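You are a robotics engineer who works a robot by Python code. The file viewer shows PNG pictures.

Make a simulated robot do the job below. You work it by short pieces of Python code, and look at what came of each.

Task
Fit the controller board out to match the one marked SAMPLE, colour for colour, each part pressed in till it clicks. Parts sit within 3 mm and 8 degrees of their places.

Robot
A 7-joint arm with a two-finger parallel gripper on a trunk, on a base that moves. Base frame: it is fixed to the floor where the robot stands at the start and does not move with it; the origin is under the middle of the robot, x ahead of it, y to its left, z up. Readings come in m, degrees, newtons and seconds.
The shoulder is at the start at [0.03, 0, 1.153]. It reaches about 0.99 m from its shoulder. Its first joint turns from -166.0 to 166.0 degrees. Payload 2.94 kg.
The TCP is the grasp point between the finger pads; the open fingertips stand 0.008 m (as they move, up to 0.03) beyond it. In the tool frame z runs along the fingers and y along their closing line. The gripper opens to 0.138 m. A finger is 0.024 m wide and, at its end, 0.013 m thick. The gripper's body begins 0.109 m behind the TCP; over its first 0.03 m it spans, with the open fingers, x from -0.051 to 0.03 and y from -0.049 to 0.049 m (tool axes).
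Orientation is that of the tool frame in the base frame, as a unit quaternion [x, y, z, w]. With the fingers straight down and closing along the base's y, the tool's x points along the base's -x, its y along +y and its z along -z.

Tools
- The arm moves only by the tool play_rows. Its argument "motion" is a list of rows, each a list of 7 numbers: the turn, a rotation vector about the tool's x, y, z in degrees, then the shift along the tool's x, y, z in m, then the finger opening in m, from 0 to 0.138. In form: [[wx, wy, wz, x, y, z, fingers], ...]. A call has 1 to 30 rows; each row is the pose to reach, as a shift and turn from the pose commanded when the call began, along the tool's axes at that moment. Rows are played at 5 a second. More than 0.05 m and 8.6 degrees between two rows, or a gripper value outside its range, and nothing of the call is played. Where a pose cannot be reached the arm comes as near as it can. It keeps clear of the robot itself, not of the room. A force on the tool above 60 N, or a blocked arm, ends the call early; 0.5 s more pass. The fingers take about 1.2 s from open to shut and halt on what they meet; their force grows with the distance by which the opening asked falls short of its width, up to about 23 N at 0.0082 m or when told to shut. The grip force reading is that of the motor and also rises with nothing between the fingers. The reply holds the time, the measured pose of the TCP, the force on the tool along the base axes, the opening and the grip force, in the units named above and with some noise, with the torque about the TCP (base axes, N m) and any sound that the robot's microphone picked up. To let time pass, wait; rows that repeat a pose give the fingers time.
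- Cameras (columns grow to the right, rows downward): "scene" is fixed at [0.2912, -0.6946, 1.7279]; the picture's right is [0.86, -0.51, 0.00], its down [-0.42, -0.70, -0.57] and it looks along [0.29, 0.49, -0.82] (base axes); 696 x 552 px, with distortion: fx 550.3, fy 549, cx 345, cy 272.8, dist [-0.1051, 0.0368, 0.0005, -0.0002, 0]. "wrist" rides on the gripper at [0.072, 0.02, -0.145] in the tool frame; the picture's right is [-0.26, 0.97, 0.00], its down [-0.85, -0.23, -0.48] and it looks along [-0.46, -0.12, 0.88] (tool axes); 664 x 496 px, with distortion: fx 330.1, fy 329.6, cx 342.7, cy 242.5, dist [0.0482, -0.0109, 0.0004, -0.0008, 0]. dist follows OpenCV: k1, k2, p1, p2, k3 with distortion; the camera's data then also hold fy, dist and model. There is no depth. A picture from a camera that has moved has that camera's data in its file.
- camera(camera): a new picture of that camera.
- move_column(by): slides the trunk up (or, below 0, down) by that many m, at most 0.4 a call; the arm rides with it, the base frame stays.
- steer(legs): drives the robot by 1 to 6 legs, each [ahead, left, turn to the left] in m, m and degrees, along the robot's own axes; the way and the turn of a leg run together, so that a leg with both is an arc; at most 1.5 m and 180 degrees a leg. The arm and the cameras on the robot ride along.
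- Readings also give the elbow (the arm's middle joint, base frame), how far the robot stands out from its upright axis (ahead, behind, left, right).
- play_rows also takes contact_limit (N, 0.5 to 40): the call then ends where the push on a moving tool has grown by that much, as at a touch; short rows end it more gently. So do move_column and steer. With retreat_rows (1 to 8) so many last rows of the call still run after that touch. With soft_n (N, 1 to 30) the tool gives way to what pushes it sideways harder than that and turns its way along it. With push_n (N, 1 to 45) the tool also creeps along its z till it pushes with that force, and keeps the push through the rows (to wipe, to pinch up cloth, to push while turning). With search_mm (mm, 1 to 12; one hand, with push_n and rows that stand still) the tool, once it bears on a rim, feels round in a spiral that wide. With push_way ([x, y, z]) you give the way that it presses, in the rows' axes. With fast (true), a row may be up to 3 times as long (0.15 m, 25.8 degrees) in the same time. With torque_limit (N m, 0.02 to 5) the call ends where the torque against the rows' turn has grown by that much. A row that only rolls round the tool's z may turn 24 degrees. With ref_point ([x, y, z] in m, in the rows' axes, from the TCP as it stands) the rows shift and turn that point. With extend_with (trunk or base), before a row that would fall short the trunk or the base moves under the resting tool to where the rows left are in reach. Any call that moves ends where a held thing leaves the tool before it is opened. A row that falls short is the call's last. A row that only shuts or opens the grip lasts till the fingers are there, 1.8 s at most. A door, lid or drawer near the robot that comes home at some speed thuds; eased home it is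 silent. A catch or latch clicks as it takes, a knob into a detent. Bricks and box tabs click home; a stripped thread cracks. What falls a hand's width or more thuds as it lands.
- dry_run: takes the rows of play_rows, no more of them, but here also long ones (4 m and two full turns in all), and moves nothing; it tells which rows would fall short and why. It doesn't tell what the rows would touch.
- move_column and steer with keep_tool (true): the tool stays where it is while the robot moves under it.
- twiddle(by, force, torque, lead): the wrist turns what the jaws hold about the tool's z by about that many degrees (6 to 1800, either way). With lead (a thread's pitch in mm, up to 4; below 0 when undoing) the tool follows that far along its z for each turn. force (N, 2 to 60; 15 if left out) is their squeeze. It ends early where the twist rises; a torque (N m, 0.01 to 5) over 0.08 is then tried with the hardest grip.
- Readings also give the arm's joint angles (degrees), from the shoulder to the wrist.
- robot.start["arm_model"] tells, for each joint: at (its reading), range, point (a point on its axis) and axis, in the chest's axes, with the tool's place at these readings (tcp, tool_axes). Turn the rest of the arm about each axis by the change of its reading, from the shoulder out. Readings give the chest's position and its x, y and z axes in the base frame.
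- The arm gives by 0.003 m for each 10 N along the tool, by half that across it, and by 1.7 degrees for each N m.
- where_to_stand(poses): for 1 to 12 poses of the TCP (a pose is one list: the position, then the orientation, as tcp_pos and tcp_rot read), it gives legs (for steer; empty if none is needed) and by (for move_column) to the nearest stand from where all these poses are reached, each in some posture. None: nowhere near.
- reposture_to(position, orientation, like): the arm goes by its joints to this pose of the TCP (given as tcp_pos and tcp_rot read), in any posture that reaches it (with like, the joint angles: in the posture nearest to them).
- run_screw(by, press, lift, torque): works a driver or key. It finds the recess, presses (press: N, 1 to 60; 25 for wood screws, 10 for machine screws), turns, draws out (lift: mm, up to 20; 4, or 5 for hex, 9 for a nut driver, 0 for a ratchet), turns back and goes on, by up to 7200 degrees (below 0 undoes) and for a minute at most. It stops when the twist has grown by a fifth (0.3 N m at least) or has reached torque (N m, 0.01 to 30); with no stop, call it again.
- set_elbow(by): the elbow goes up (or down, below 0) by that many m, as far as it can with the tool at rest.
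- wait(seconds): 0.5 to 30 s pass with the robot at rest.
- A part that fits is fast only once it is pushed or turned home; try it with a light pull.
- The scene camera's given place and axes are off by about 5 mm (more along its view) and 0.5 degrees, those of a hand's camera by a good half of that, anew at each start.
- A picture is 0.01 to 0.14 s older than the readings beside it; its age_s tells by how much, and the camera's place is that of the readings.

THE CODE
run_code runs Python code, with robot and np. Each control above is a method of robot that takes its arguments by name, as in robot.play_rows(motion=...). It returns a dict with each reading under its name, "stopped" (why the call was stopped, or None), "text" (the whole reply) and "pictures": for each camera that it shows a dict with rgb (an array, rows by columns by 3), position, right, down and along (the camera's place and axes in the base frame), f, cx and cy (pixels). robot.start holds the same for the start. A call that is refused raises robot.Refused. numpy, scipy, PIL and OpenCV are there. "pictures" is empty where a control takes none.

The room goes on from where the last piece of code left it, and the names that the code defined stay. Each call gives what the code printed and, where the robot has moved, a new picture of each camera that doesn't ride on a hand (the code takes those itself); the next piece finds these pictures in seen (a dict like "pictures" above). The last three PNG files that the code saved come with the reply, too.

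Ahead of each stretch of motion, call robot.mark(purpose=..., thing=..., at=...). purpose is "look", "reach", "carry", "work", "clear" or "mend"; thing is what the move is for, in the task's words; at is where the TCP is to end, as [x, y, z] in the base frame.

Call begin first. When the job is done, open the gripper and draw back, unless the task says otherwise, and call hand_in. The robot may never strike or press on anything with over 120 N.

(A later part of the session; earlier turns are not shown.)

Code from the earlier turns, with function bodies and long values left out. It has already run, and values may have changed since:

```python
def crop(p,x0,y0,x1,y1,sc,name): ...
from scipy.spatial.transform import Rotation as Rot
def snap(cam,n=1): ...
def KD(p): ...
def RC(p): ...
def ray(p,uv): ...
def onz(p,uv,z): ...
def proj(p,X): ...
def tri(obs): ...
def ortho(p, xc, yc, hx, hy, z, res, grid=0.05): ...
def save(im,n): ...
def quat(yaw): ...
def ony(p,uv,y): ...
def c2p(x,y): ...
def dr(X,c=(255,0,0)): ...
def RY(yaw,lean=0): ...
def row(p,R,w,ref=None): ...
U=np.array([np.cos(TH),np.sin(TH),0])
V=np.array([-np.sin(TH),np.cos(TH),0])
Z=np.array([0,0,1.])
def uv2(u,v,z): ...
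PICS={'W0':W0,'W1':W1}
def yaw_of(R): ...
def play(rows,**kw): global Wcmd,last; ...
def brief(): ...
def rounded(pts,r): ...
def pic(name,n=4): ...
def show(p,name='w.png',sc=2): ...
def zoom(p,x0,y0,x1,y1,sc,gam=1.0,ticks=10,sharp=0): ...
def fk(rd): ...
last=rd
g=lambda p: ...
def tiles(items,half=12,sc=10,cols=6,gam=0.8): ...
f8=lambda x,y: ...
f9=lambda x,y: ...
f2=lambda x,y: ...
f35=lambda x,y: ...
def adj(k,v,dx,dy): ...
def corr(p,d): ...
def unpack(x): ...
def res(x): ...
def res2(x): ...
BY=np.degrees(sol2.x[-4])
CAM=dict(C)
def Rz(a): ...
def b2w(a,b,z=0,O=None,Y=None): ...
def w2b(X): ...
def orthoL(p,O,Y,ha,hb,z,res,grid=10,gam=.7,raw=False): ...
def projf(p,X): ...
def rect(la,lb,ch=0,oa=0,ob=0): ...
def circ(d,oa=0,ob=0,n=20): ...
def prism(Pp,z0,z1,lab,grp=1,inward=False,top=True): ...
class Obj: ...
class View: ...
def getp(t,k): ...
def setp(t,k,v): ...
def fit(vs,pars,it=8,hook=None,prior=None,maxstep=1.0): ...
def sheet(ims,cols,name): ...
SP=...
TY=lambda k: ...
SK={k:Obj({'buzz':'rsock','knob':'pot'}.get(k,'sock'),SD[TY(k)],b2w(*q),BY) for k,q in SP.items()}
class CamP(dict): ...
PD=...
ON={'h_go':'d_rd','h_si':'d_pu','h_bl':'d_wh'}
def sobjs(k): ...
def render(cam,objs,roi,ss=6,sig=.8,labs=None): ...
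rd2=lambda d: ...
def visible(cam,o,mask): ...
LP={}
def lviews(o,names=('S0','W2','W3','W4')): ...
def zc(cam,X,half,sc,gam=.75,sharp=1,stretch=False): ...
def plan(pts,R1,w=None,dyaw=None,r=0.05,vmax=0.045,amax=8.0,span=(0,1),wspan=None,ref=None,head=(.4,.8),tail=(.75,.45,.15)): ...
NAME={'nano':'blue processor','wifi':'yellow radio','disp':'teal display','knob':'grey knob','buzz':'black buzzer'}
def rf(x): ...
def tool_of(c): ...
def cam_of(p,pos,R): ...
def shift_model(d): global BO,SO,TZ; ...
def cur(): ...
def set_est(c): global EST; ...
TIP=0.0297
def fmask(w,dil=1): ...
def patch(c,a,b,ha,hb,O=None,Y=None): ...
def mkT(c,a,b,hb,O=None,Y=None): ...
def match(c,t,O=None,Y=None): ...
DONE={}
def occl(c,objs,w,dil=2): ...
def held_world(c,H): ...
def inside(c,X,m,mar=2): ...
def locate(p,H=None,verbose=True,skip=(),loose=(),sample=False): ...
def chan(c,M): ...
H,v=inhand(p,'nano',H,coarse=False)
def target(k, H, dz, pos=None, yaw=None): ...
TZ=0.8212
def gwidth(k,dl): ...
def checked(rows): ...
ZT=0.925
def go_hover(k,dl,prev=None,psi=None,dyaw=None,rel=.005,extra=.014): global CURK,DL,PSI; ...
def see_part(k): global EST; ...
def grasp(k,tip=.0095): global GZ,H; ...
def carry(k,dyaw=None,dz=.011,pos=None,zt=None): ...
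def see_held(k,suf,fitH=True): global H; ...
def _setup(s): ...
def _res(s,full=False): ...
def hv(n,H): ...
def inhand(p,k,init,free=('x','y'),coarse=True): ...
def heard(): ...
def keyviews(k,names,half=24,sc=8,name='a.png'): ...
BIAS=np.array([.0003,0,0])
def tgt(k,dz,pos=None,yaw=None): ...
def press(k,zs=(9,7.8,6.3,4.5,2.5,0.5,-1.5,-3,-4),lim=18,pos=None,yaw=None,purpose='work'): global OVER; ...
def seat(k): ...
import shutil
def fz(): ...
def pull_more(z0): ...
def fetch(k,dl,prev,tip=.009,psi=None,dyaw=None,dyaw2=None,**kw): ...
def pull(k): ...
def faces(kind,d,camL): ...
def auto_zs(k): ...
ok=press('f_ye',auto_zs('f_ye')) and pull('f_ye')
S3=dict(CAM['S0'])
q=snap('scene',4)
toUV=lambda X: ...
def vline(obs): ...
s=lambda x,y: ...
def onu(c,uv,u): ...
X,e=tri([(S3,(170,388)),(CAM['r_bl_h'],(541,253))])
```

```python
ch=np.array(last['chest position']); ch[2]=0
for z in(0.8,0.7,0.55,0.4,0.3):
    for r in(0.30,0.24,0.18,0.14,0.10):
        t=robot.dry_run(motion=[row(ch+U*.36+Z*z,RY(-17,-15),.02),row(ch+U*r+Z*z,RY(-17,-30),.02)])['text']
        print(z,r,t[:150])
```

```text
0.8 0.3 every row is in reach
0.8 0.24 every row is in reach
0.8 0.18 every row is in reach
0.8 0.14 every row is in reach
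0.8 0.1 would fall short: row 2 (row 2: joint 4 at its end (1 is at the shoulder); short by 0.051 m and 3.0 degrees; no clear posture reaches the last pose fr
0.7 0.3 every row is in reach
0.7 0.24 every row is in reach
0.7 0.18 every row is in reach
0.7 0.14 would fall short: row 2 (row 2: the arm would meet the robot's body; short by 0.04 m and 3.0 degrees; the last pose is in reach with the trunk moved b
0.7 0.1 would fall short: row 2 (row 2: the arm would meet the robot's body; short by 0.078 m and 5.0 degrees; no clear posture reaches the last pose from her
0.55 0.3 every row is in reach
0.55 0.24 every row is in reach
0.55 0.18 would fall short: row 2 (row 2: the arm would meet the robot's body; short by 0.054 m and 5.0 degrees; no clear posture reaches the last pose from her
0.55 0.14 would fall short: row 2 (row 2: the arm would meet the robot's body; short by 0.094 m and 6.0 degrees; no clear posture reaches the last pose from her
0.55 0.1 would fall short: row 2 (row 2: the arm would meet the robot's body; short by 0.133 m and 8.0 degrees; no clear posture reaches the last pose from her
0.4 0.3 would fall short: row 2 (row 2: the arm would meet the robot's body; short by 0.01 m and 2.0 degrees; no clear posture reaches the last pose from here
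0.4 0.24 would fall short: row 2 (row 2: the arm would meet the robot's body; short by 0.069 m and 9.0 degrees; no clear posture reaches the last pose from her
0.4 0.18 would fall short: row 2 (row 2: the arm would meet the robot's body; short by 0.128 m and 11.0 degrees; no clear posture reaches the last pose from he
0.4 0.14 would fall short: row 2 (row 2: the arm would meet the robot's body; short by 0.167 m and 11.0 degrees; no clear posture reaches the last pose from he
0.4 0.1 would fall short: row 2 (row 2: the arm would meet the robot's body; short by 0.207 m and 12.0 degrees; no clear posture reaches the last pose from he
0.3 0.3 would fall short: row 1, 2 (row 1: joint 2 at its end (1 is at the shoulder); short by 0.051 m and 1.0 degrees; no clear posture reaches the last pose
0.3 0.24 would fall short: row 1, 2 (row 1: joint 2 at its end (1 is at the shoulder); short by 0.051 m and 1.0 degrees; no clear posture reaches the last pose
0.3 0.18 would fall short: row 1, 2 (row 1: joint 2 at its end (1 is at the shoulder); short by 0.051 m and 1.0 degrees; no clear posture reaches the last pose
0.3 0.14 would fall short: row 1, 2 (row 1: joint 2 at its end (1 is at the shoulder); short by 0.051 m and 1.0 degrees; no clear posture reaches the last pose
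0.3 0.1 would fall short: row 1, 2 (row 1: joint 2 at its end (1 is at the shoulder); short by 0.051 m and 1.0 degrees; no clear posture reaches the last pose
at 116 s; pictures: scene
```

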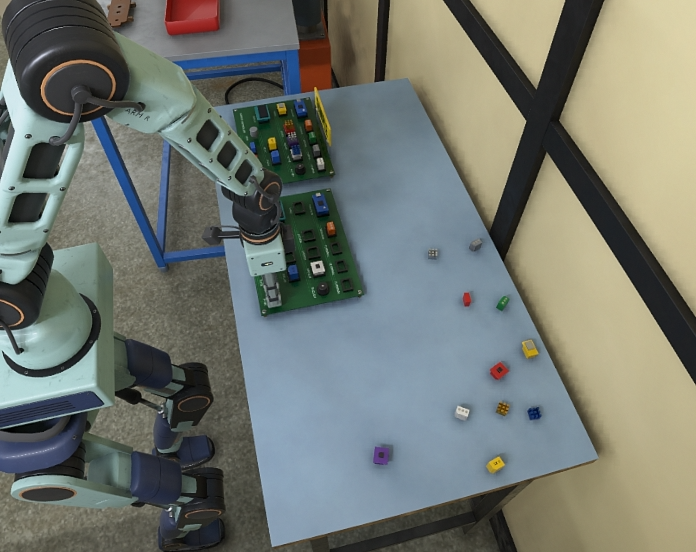

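```python
def see_held(k,suf,fitH=True):
    global H
    p=pic(k+suf,4); Obj.zlo=5.5 if suf=='_p' and k!='knob' and k not in ON else -99
    H1,v=inhand(p,k,H,('x','y'),coarse=False); im=v.pic(496); Obj.zlo=-99
    if fitH: H=H1
    c=CAM[k+suf]=locate(p,H1,skip=[k,'knob']); set_est(c); hw=held_world(c,H1); kk=ON.get(k,k); M=hw.M()
    print(' foot off',np.round(w2b(hw.pos)-[*SP[kk],0],2),'yaw off %.2f'%((np.degrees(np.arctan2(M[1,0],M[0,0]))-BY+180)%360-180),'part tilt',np.round(np.degrees(M[:2,2]),2))
    save(np.hstack([p['rgb'],im,zoom(p,285,160,385,260,4.96,.7,0)]),'a.png')
fetch('t_wh',0,'f_ye',tip=.0095)
```

```text
t 120.5 p [ 0.6366 -0.5046  0.887 ] yaw 36.25 tilt [ 0.18 -0.18] F [-0.4, 0.4, -0.3] T [-0.03, 0.06, -0.02] w 0.033 g 0.0 q [36.4, 64.1, 35.8, 61.1, -35.7, 64.4, -55.2] {"joints allow a turn about the tool's z of": [260.0, -120.0]}
 est [ 0.6378 -0.5049  0.887 ] minus reading [ 1.2 -0.3  0. ] yaw 36.25 tilt [ 0.18 -0.18]
 part yaw 36.3 -> 37.1, rms 3.7 (half-turned 7.2), off [  0.2   1.7 -65.8]
t 122.3 p [ 0.6354 -0.5016  0.8615] yaw 36.98 tilt [-0.11 -0.04] F [-0.2, -0.1, 0.3] T [0.0, 0.0, 0.01] w 0.0212 g 22.5 q [35.7, 66.4, 34.9, 60.8, -36.3, 62.6, -55.6] {"joints allow a turn about the tool's z of": [260.0, -120.0]}
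 in hand [ -0.49  -0.02 -39.75] yaw 0.00 tx 0.00 ty 0.00 sd [0.07 0.09] rms 8.5
t 125.3 p [ 0.6077 -0.1827  0.8869] yaw -17.02 tilt [0. 0.] F [-0.2, -0.2, -0.3] T [-0.01, 0.01, 0.0] w 0.0212 g 23.0 q [9.9, 41.4, 25.8, 103.2, -25.8, 41.3, 29.9] {"joints allow a turn about the tool's z of": [210.0, -230.0]}
 in hand [ -0.66  -0.14 -39.75] yaw 0.00 tx 0.00 ty 0.00 sd [0.04 0.05] rms 8.8
 located by 11 marks, px err mean 0.13 max 0.27 (6,-26) sd [0.1  0.07 0.3  0.14 0.17 0.05]
 est [ 0.6063 -0.1825  0.8865] minus reading [-1.4  0.2 -0.4] yaw -17.09 tilt [ 0.03 -0.08]
 foot off [ 1.64 -1.19 12.01] yaw off 0.19 part tilt [-0.03  0.08]
at 125 s; pictures: scene, b.png, a.png
```

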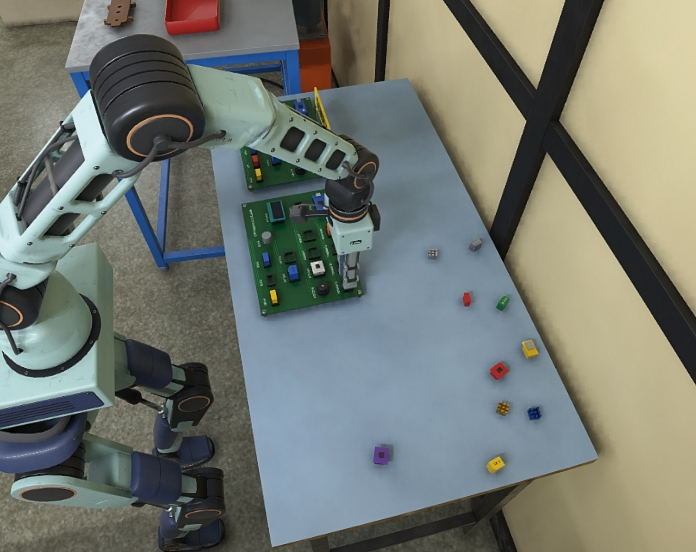

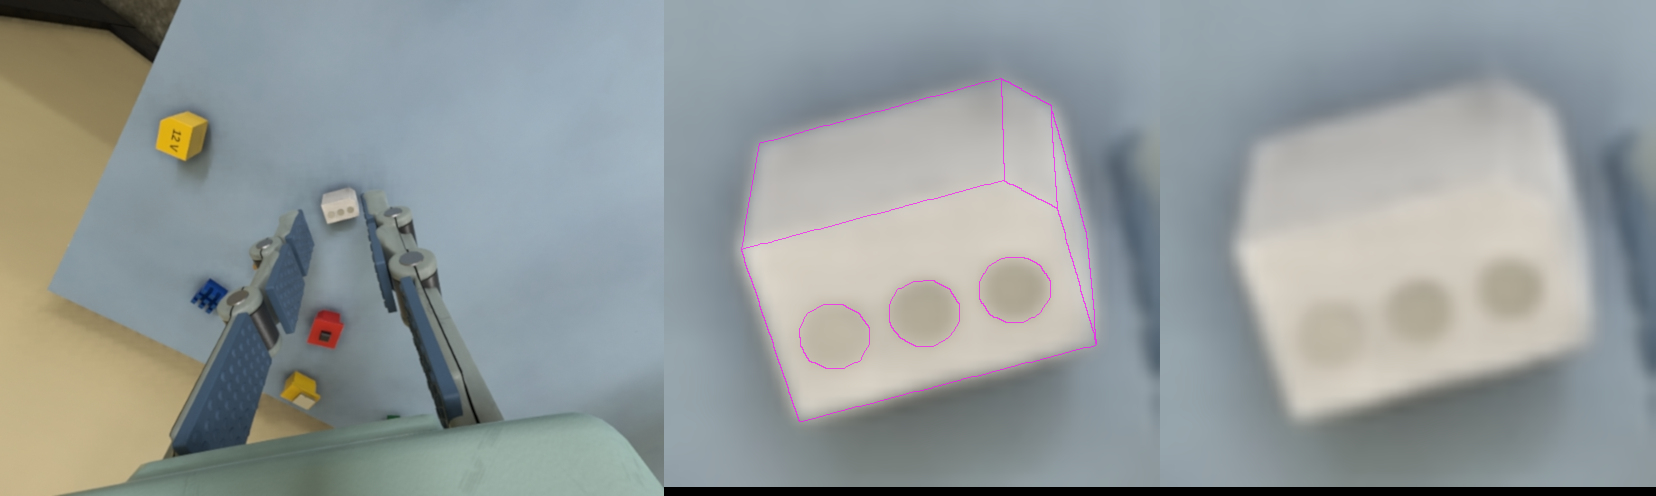

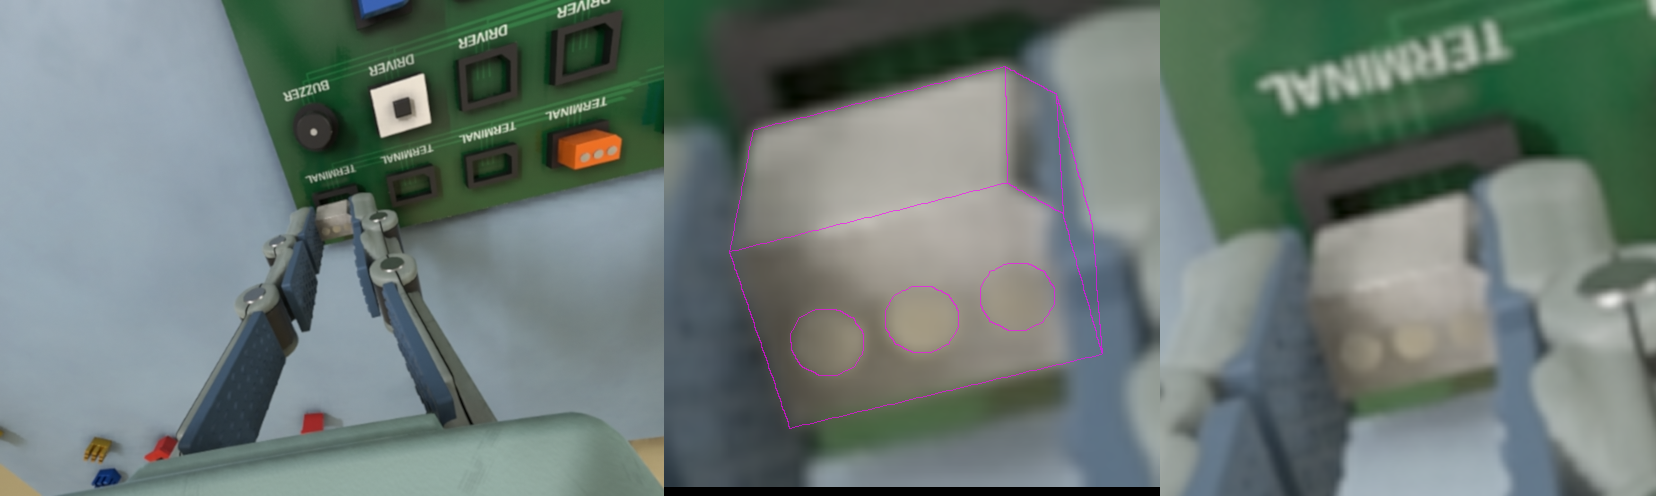

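```python
ok=press('t_wh',auto_zs('t_wh')) and pull('t_wh'); print(ok)
if ok: seat('t_wh'); go_hover('d_pu',-90,'t_wh')
```

```text
t 127.6 p [ 0.6048 -0.1804  0.8762] yaw -17.25 tilt [-0.13 -0.1 ] F [-4.8, -0.4, 14.6] T [-0.11, 0.19, 0.1] w 0.0212 g 22.8 q [9.0, 42.6, 24.9, 103.3, -26.4, 40.2, 30.8] {"joints allow a turn about the tool's z of": [210.0, -230.0], 'heard': 'snap'}
 in hand [ -0.71  -0.19 -39.75] yaw 0.00 tx 0.00 ty 0.00 sd [0.07 0.07] rms 8.4
 located by 11 marks, px err mean 0.12 max 0.29 (6,-26) sd [0.09 0.05 0.29 0.14 0.17 0.05]
 est [ 0.6049 -0.181   0.8757] minus reading [ 0.1 -0.6 -0.5] yaw -17.35 tilt [-0.08 -0.2 ]
 foot off [-0.31 -0.26  1.25] yaw off -0.06 part tilt [0.08 0.2 ]
 over-travel 5.3 mm
pull 6.1 mm None [-2.1, 0.4, 0.3] rose 0.0 mm []
pull +1.0 mm None [-0.1, 0.0, -3.1] rose 0.1 mm []
True
t 132.4 p [ 0.4816 -0.4919  0.88  ] yaw 51.18 tilt [-0.2   0.16] F [-0.1, 0.3, 0.1] T [-0.01, 0.0, 0.0] w 0.0359 g 0.1 q [57.2, 50.1, 40.6, 96.6, -41.1, 49.4, -67.1] {"joints allow a turn about the tool's z of": [310.0, -120.0]}
 est [ 0.4828 -0.4932  0.88  ] minus reading [ 1.2 -1.3  0. ] yaw 51.18 tilt [-0.2   0.16]
 part yaw 141.3 -> 141.8, rms 3.9 (half-turned 4.1), off [ -1.4   0.1 -58.8]
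at 132 s; pictures: scene, a.png
```

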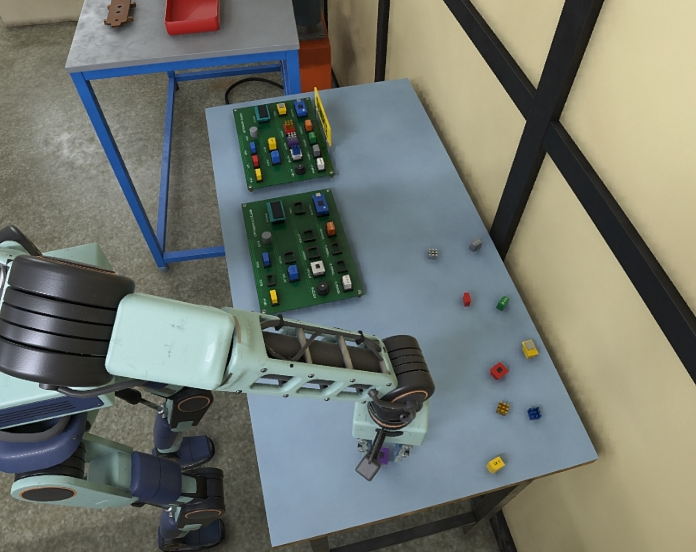

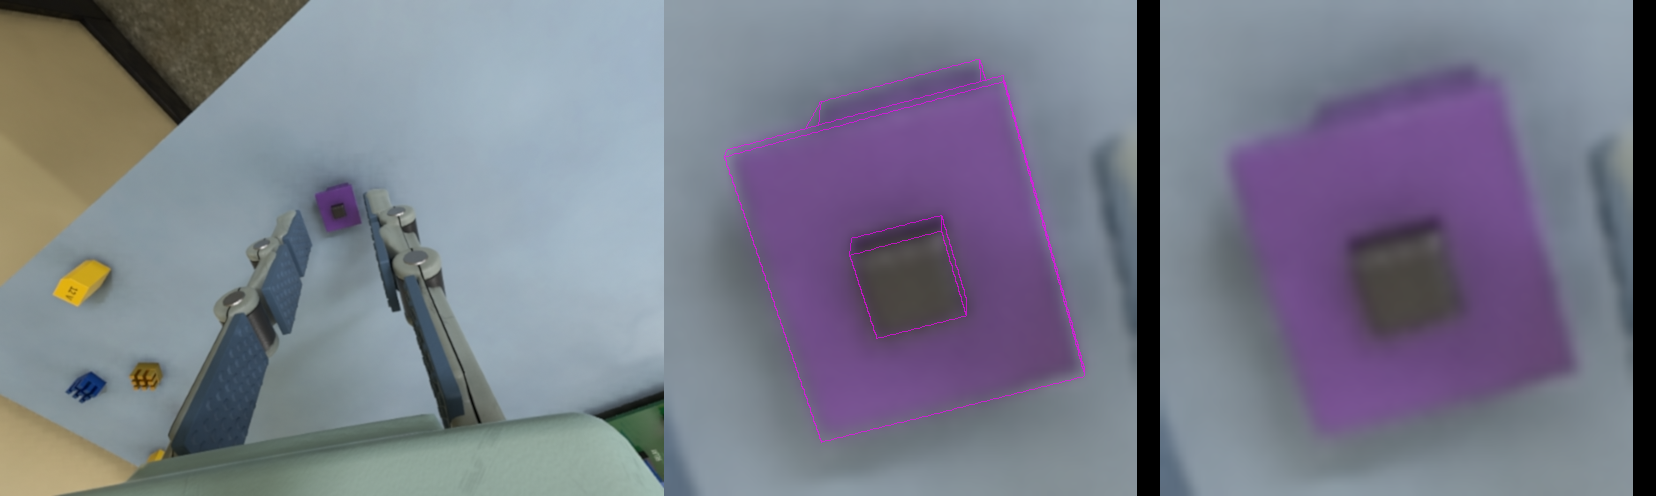

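```python
grasp('d_pu',.009); carry('d_pu')
```

```text
t 134.0 p [ 0.4819 -0.4932  0.8607] yaw 51.59 tilt [ 0.2  -0.16] F [-0.5, 0.3, 0.1] T [-0.03, -0.03, 0.04] w 0.0233 g 22.0 q [56.4, 51.7, 38.9, 97.4, -42.7, 46.4, -66.2] {"joints allow a turn about the tool's z of": [310.0, -120.0]}
 in hand [ -0.08  -0.17 -39.1 ] yaw 90.00 tx 0.00 ty 0.00 sd [0.08 0.09] rms 4.7
t 139.3 p [ 0.5855 -0.0778  0.8847] yaw -106.99 tilt [0.3  0.36] F [0.3, 0.7, -1.1] T [0.0, 0.01, -0.02] w 0.0233 g 23.4 q [-15.2, 36.3, 8.4, 108.7, -8.1, 35.3, 118.5] {"joints allow a turn about the tool's z of": [110.0, -330.0]}
 in hand [ -0.13  -0.26 -39.1 ] yaw 90.00 tx 0.00 ty 0.00 sd [0.06 0.06] rms 8.2
 located by 5 marks, px err mean 0.11 max 0.21 (6,20) sd [0.11 0.09 0.34 0.17 0.18 0.06]
 est [ 0.5836 -0.0795  0.8848] minus reading [-1.9 -1.7  0.1] yaw -107.09 tilt [0.27 0.4 ]
 foot off [-3.26 -0.9  11.03] yaw off 0.19 part tilt [-0.27 -0.4 ]
at 139 s; pictures: scene, a.png
```

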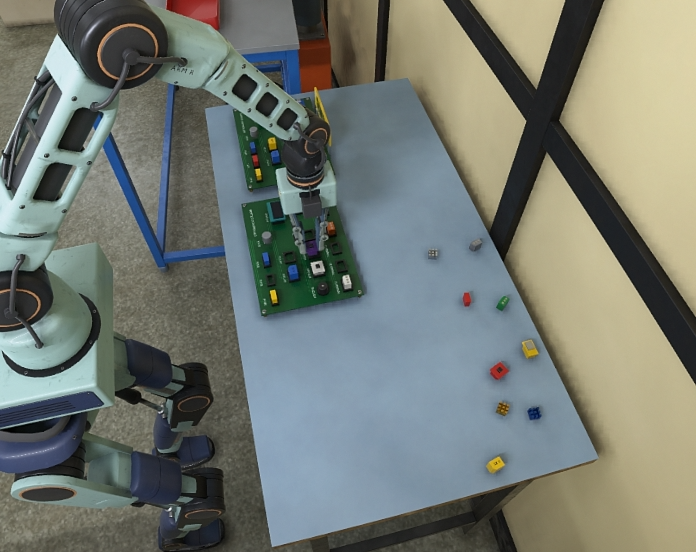

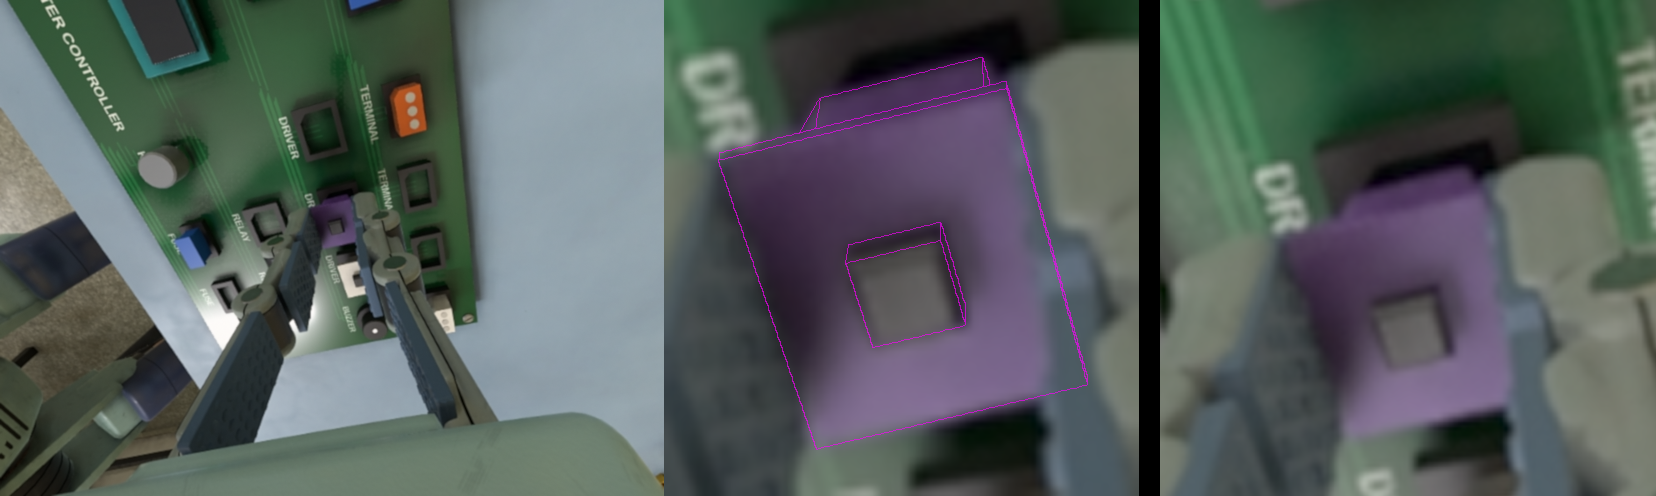

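```python
ok=press('d_pu',auto_zs('d_pu')) and pull('d_pu'); print(ok)
```

```text
t 141.6 p [ 0.5882 -0.0789  0.8745] yaw -107.57 tilt [-0.02 -0.16] F [-2.9, 0.1, 11.5] T [0.07, 0.05, -0.04] w 0.0233 g 22.8 q [-16.3, 38.1, 7.4, 107.5, -8.4, 35.0, 119.5] {"joints allow a turn about the tool's z of": [110.0, -330.0], 'heard': 'snap'}
 in hand [ -0.23  -0.29 -39.1 ] yaw 90.00 tx 0.00 ty 0.00 sd [0.08 0.07] rms 7.6
 located by 6 marks, px err mean 0.15 max 0.31 (6,20) sd [0.09 0.08 0.23 0.09 0.17 0.05]
 est [ 0.587  -0.079   0.8749] minus reading [-1.2 -0.1  0.4] yaw -107.67 tilt [-0.08 -0.24]
 foot off [-0.25  0.19  1.08] yaw off -0.39 part tilt [0.08 0.24]
 over-travel 5.1 mm
pull 5.7 mm None [1.7, -0.3, -3.1] rose 0.0 mm []
True
at 142 s; pictures: scene, a.png
```

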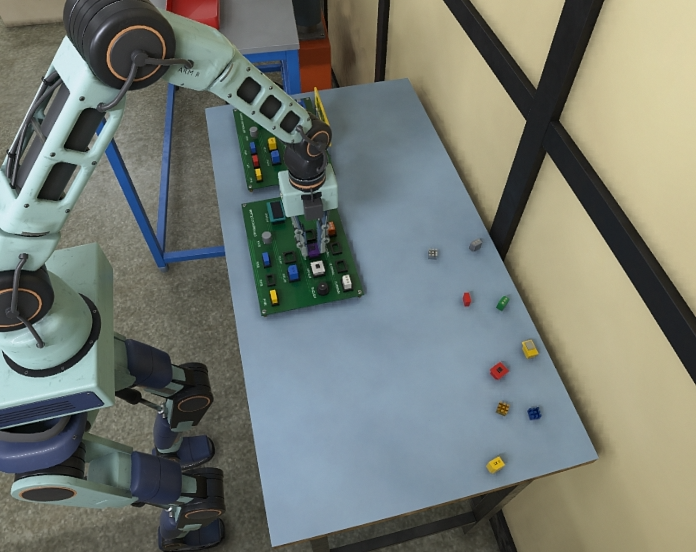

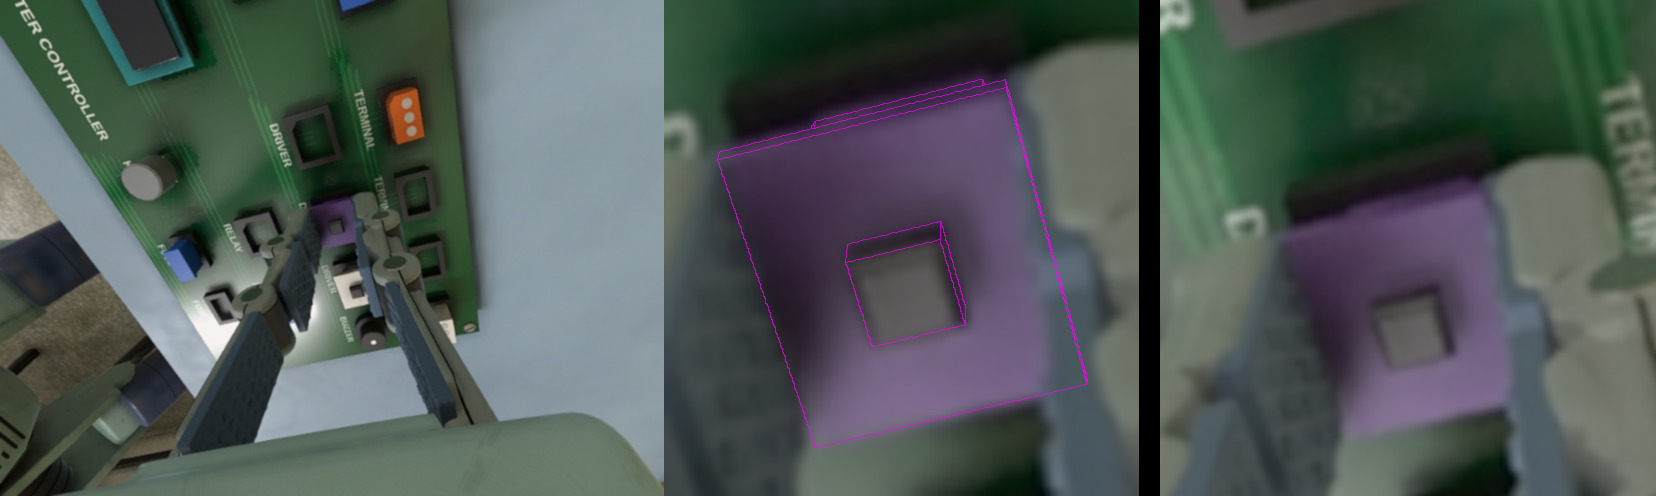

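```python
seat('d_pu'); LEAN=0
def RL(): return RY(0,LEAN)
def inhand(p,k,init,free=('x','y'),coarse=True):
    c=cam_of(p,[0,0,0],RL()); o=Obj(TY(k),PD[TY(k)],init.pos,init.yaw); o.tx,o.ty=init.tx,init.ty; m=fmask(p['w'],2)
    if coarse: fit([View(c,[o],m,sig=1.6,band=4,pad=10)],[(o,'x'),(o,'y')],3,prior=dict(y=.1))
    v=View(c,[o],m); x,sd=fit([v],[(o,q) for q in free],8,prior=dict(yaw=.3,y=.1))
    print(' in hand',np.round(o.pos*1000,2),'yaw %.2f'%o.yaw,'sd',np.round(sd,2),'rms %.1f'%v.rms()); return o,v
def hv(n,H): return View(cam_of(PICS[n],[0,0,0],RL()),[H],fmask(PICS[n]['w'],2))
def held_world(c,H):
    tp,tR=tool_of(c); M=(tR*RL().inv()).as_matrix(); o=Obj(H.kind,H.d,tp+M@H.pos,H.yaw,M); o.tx,o.ty=H.tx,H.ty; return o
def tgt(k,dz,pos=None,yaw=None):
    R=RY((BY if yaw is None else yaw)-H.yaw,LEAN)
    return (SK[k].pos if pos is None else pos)+[0,0,dz]-(R*RL().inv()).apply(H.pos-BIAS),R
def target(k,H,dz,pos=None,yaw=None): return tgt(k,dz,pos,yaw)
def release(prev,rel=.005):
    p0,_=cur(); robot.mark(purpose='clear',thing=NAME[prev],at=list(p0)); play([[0,0,0,0,0,0,max(last['width']+rel,.0125)]])
def go_hover(k,dl,prev=None,psi=None,dyaw=None,extra=.014,lean=0):
    global CURK,DL,PSI,LEAN
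    o=LP[k]; PSI=o.yaw+dl; CURK=k; DL=dl; LEAN=lean; R=RY(PSI,LEAN)
    T=o.pos+[0,0,PD[TY(k)]['h']/1000+.014+.012*np.sin(np.radians(lean))]-TIP*R.apply(Z)
    if prev: release(prev)
    p0,_=cur(); robot.mark(purpose='reach',thing=NAME[k],at=list(o.pos+[0,0,.009]-TIP*R.apply(Z)))
    L=np.linalg.norm(T[:2]-p0[:2]); up=max(ZT-p0[2],.025) if prev else 0; tot=L+up+max(ZT-T[2],0); s0=.028/tot if prev else 0
    rows=plan(([p0+[0,0,up+.005]] if prev else [])+[[T[0],T[1],ZT],T],R,w=gwidth(k,dl)+extra,dyaw=dyaw,r=.032,span=(s0,.8 if lean else .9),wspan=(s0,.7),vmax=.04)
    play(checked(rows)); brief(); see_part(k)
    assert np.linalg.norm((T-cur()[0])[:2])<.007
def grasp(k,tip=.0095):
    global H
    o=LP[k]; R=RY(o.yaw+DL,LEAN); T=o.pos+[0,0,tip]-TIP*R.apply(Z)
    rows=plan([T],R,vmax=.014,head=(.6,),tail=(.7,.25)); rows+=[rows[-1][:6]+[0.0]]
    play(rows); brief(); p=pic(k+'_g',4); GZ=(T[2]+last['tcp_pos'][2])/2-TZ
    H,v=inhand(p,k,Obj(o.kind,o.d,[TIP*np.sin(np.radians(LEAN)),-.0002,-GZ],-DL))
    if last['grip_force']<15 or abs(last['width']-gwidth(k,DL))>.003: show(p,'a.png'); raise RuntimeError('grip')
def fetch(k,dl,prev,tip=.009,lean=0,dyaw=None,dyaw2=None,**kw):
    go_hover(k,dl,prev,dyaw=dyaw,lean=lean); shutil.copy('a.png','b.png'); grasp(k,tip); carry(k,dyaw2,**kw)
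release('d_pu')
p0,R=cur(); robot.mark(purpose='clear',thing=NAME['d_pu'],at=list(p0+[0,0,.06]))
play(plan([p0+[0,0,.06]],RY(-95),span=(.45,1),head=(.5,),tail=(.6,),vmax=.03)); brief()
robot.mark(purpose='reach',thing=NAME['f_rd'],at=list(LP['f_rd'].pos+[0,0,.039]))
last=robot.steer(legs=[[0.089,-0.043,0]]); print(last['stopped'],last['text'])
```

```text
t 144.1 p [ 0.5891 -0.0778  0.9352] yaw -94.78 tilt [-0.09 -0.24] F [0.2, 0.5, -0.5] T [-0.01, 0.02, -0.01] w 0.0281 g 0.1 q [-13.3, 31.2, 11.3, 106.9, -8.9, 42.8, 107.3] {"joints allow a turn about the tool's z of": [120.0, -320.0]}
None time: 145.4
tcp_pos: [0.6596, -0.1432, 0.936]
tcp_rot: [0.736, 0.677, -0.002, 0.0]
force: [-0.5, 0.5, -0.1]
ft_torque: [0.0, -0.01, 0.01]
width: 0.0281
grip_force: 0.1
joint angles: [-13.3, 31.3, 11.3, 106.8, -8.8, 42.9, 107.4]
elbow: [0.4038, -0.1909, 1.4406]
trunk travel left (down, up): [-0.372, 0.082]
robot x, y, heading: [0.1546, -0.1774, -16.7]
stands out: [0.522, 0.283, 0.283, 0.283]
chest position: [0.1609, -0.1769, 1.1517]
chest axes: [[0.9561, -0.293, -0.0002], [0.293, 0.9561, 0.0], [0.0002, 0.0, 1.0]]
at 145 s; pictures: scene
```

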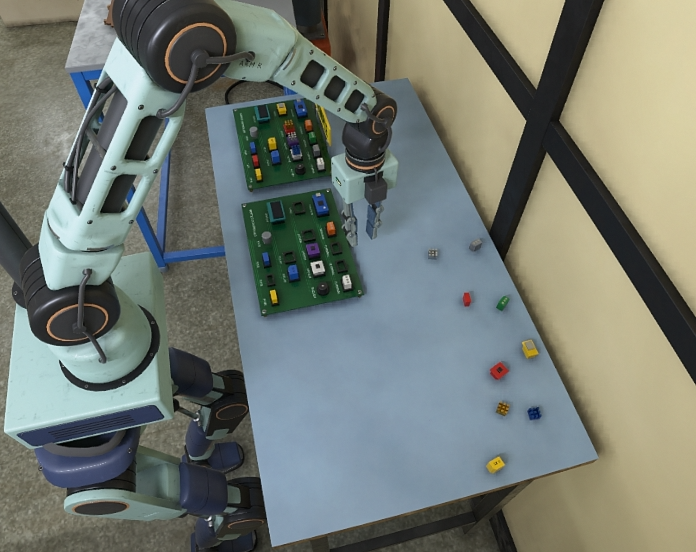

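```python
fetch('f_rd',0,None,tip=.009)
```

```text
t 148.1 p [ 0.7872 -0.3257  0.8833] yaw -26.01 tilt [-0.03 -0.11] F [0.4, 0.4, 0.9] T [0.01, -0.02, -0.03] w 0.0341 g 0.0 q [9.8, 56.6, 24.1, 72.0, -24.3, 56.3, 27.2] {"joints allow a turn about the tool's z of": [190.0, -220.0]}
 est [ 0.7882 -0.3265  0.8833] minus reading [ 1.  -0.8  0. ] yaw -26.01 tilt [-0.03 -0.11]
 part yaw -26.0 -> -26.0, rms 3.3 (half-turned 3.3), off [ -1.    1.5 -62.1]
t 149.9 p [ 0.7866 -0.3249  0.861 ] yaw -26.01 tilt [ 0.09 -0.14] F [0.3, -0.6, 0.3] T [0.03, -0.02, -0.03] w 0.0211 g 22.6 q [9.3, 58.4, 23.3, 72.4, -24.8, 53.9, 27.7] {"joints allow a turn about the tool's z of": [190.0, -220.0]}
 in hand [  0.32  -0.31 -39.25] yaw 0.00 sd [0.12 0.09] rms 4.6
t 153.3 p [ 0.4836 -0.0935  0.8852] yaw -17.36 tilt [0.03 0.23] F [-0.8, 0.9, 0.0] T [0.02, 0.02, 0.02] w 0.0211 g 22.7 q [-9.0, 23.1, 27.5, 139.8, -28.8, 21.8, 62.0] {"joints allow a turn about the tool's z of": [200.0, -270.0]}
 in hand [  0.09  -0.34 -39.25] yaw 0.00 sd [0.13 0.1 ] rms 3.6
 located by 9 marks, px err mean 0.07 max 0.26 (d_rd) sd [0.1  0.09 0.24 0.12 0.1  0.04]
 est [ 0.4832 -0.0942  0.8855] minus reading [-0.4 -0.7  0.3] yaw -17.42 tilt [0.12 0.13]
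 foot off [ 0.61  0.59 11.57] yaw off -0.13 part tilt [-0.12 -0.13]
at 153 s; pictures: scene, b.png, a.png
```

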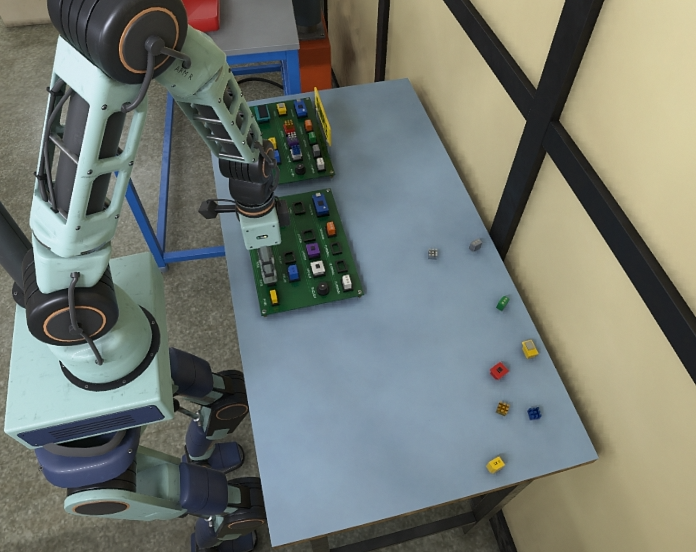

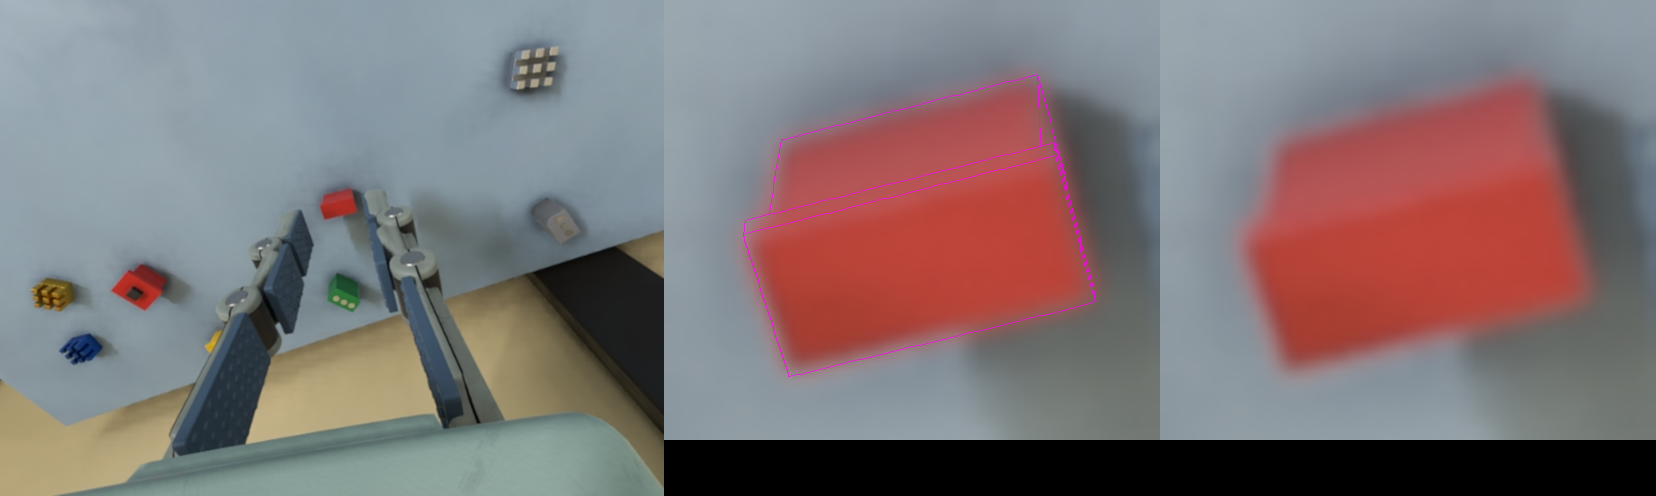

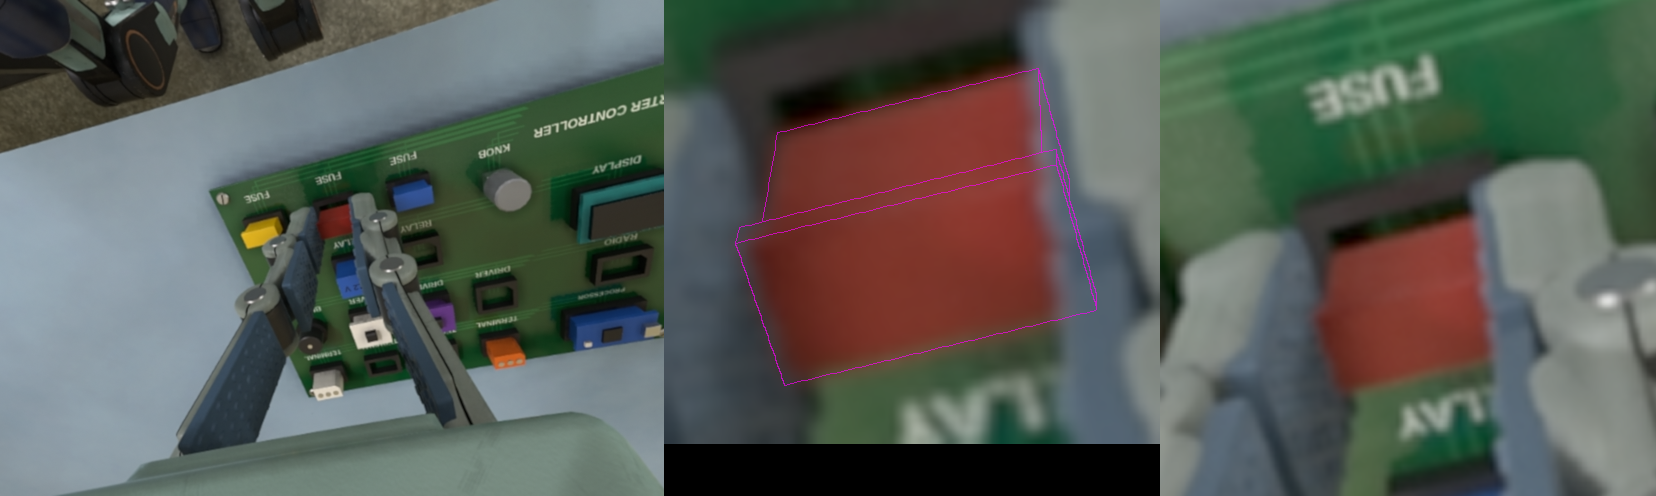

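```python
ok=press('f_rd',auto_zs('f_rd')) and pull('f_rd'); print(ok)
o=LP['wifi']; qs=[Obj(o.kind,o.d,o.pos,o.yaw) for i in range(4)]; vs=[View(CAM[n],[q]) for n,q in zip(('disp_h','t_wh_h','W2','S0'),qs)]
fit(vs,[(q,a) for q in qs for a in 'xy']+[(qs,'yaw')]+[(o.d,a) for a in('h','pa','pb','ca','cb','ob','cz')],8); print(rd2(o.d),[q.pos for q in qs],qs[0].yaw)
o.pos=np.mean([q.pos for q in qs[:2]],0); o.yaw=qs[0].yaw
for k in('t_gn','t_gy','d_rd','h_go','h_bl','h_si'):
    o=LP[k]; p0=o.pos.copy(); v=View(CAM['f_rd_h'],[o]); fit([v],[(o,a) for a in('x','y','yaw')],8); print(k,o.pos-p0,o.yaw); vs.append(v)
sheet([v.pic(280) for v in vs],5,'c.png')
if ok: seat('f_rd'); fetch('wifi',0,'f_rd',tip=.010,lean=9)
```

```text
t 155.5 p [ 0.4825 -0.0933  0.8746] yaw -17.36 tilt [0. 0.] F [-1.1, -3.4, 14.8] T [-0.08, -0.01, 0.01] w 0.0211 g 23.1 q [-11.8, 24.8, 24.7, 139.9, -31.1, 19.9, 64.3] {"joints allow a turn about the tool's z of": [200.0, -270.0], 'heard': 'snap'}
 in hand [ -0.11  -0.37 -39.25] yaw 0.00 sd [0.18 0.1 ] rms 3.8
 located by 9 marks, px err mean 0.09 max 0.20 (d_rd) sd [0.1  0.07 0.23 0.11 0.1  0.04]
 est [ 0.482  -0.0946  0.8752] minus reading [-0.5 -1.3  0.6] yaw -17.38 tilt [ 0.12 -0.07]
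 foot off [-0.61 -0.36  1.2 ] yaw off -0.10 part tilt [-0.12  0.07]
 over-travel 5.2 mm
pull 6.1 mm None [-0.2, -0.9, -3.3] rose 0.0 mm []
True
{'la': 16, 'lb': 26, 'ch': 4.4, 'h': 15.2, 'pt': 1.6, 'pa': 19.7, 'pb': 29.7, 'ca': 13.2, 'cb': 16.1, 'oa': 0, 'ob': 4.0, 'cz': 3.2} [array([ 0.8192, -0.4703,  0.8212]), array([ 0.8196, -0.4713,  0.8212]), array([ 0.8214, -0.4717,  0.8212]), array([ 0.8199, -0.4711,  0.8212])] -16.424175512004147
t_gn [-0.0007  0.0006  0.    ] -70.52951250026797
t_gy [-0.0002  0.0008  0.    ] 91.52954017218306
d_rd [0.0006 0.001  0.    ] 94.29639617435491
h_go [0.001  0.0021 0.    ] 33.684751634419015
h_bl [0.0009 0.0022 0.    ] -23.43161186076111
h_si [-0.0001  0.0003  0.    ] -35.18441531993379
t 160.8 p [ 0.8154 -0.468   0.8767] yaw -16.48 tilt [ 8.28 -2.59] F [0.1, -0.9, 0.7] T [-0.02, -0.02, 0.03] w 0.0451 g 0.0 q [20.4, 63.1, 26.2, 61.0, -27.9, 52.6, 5.8] {"joints allow a turn about the tool's z of": [200.0, -190.0]}
 est [ 0.817  -0.4692  0.8767] minus reading [ 1.6 -1.2  0. ] yaw -16.48 tilt [ 8.28 -2.59]
 part yaw -16.4 -> -16.3, rms 5.3 (half-turned 10.3), off [  2.4  -1.6 -55.5]
t 162.4 p [ 0.8139 -0.4696  0.8619] yaw -16.06 tilt [ 8.7  -2.15] F [-0.7, 0.2, 1.5] T [-0.01, -0.02, -0.03] w 0.0299 g 22.7 q [20.9, 64.1, 26.1, 61.8, -27.9, 50.7, 5.1] {"joints allow a turn about the tool's z of": [200.0, -190.0]}
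 in hand [  5.66   0.3  -40.02] yaw 0.00 sd [0.04 0.04] rms 7.1
t 166.6 p [0.6158 0.046  0.8848] yaw -17.52 tilt [ 8.32 -3.02] F [0.6, 0.2, -0.2] T [0.01, 0.0, -0.02] w 0.0299 g 22.9 q [-33.5, 36.9, 19.7, 111.2, -36.1, 32.9, 79.8] {"joints allow a turn about the tool's z of": [170.0, -270.0]}
 in hand [  5.36   0.39 -40.02] yaw 0.00 sd [0.04 0.04] rms 5.6
 located by 12 marks, px err mean 0.08 max 0.16 (d_rd) sd [0.07 0.1  0.26 0.08 0.12 0.04]
 est [0.6149 0.0444 0.8851] minus reading [-0.9 -1.6  0.3] yaw -17.57 tilt [ 8.46 -3.07]
 foot off [ 0.42  0.3  10.41] yaw off -0.35 part tilt [0.08 0.36]
at 167 s; pictures: scene, c.png, b.png, a.png
```

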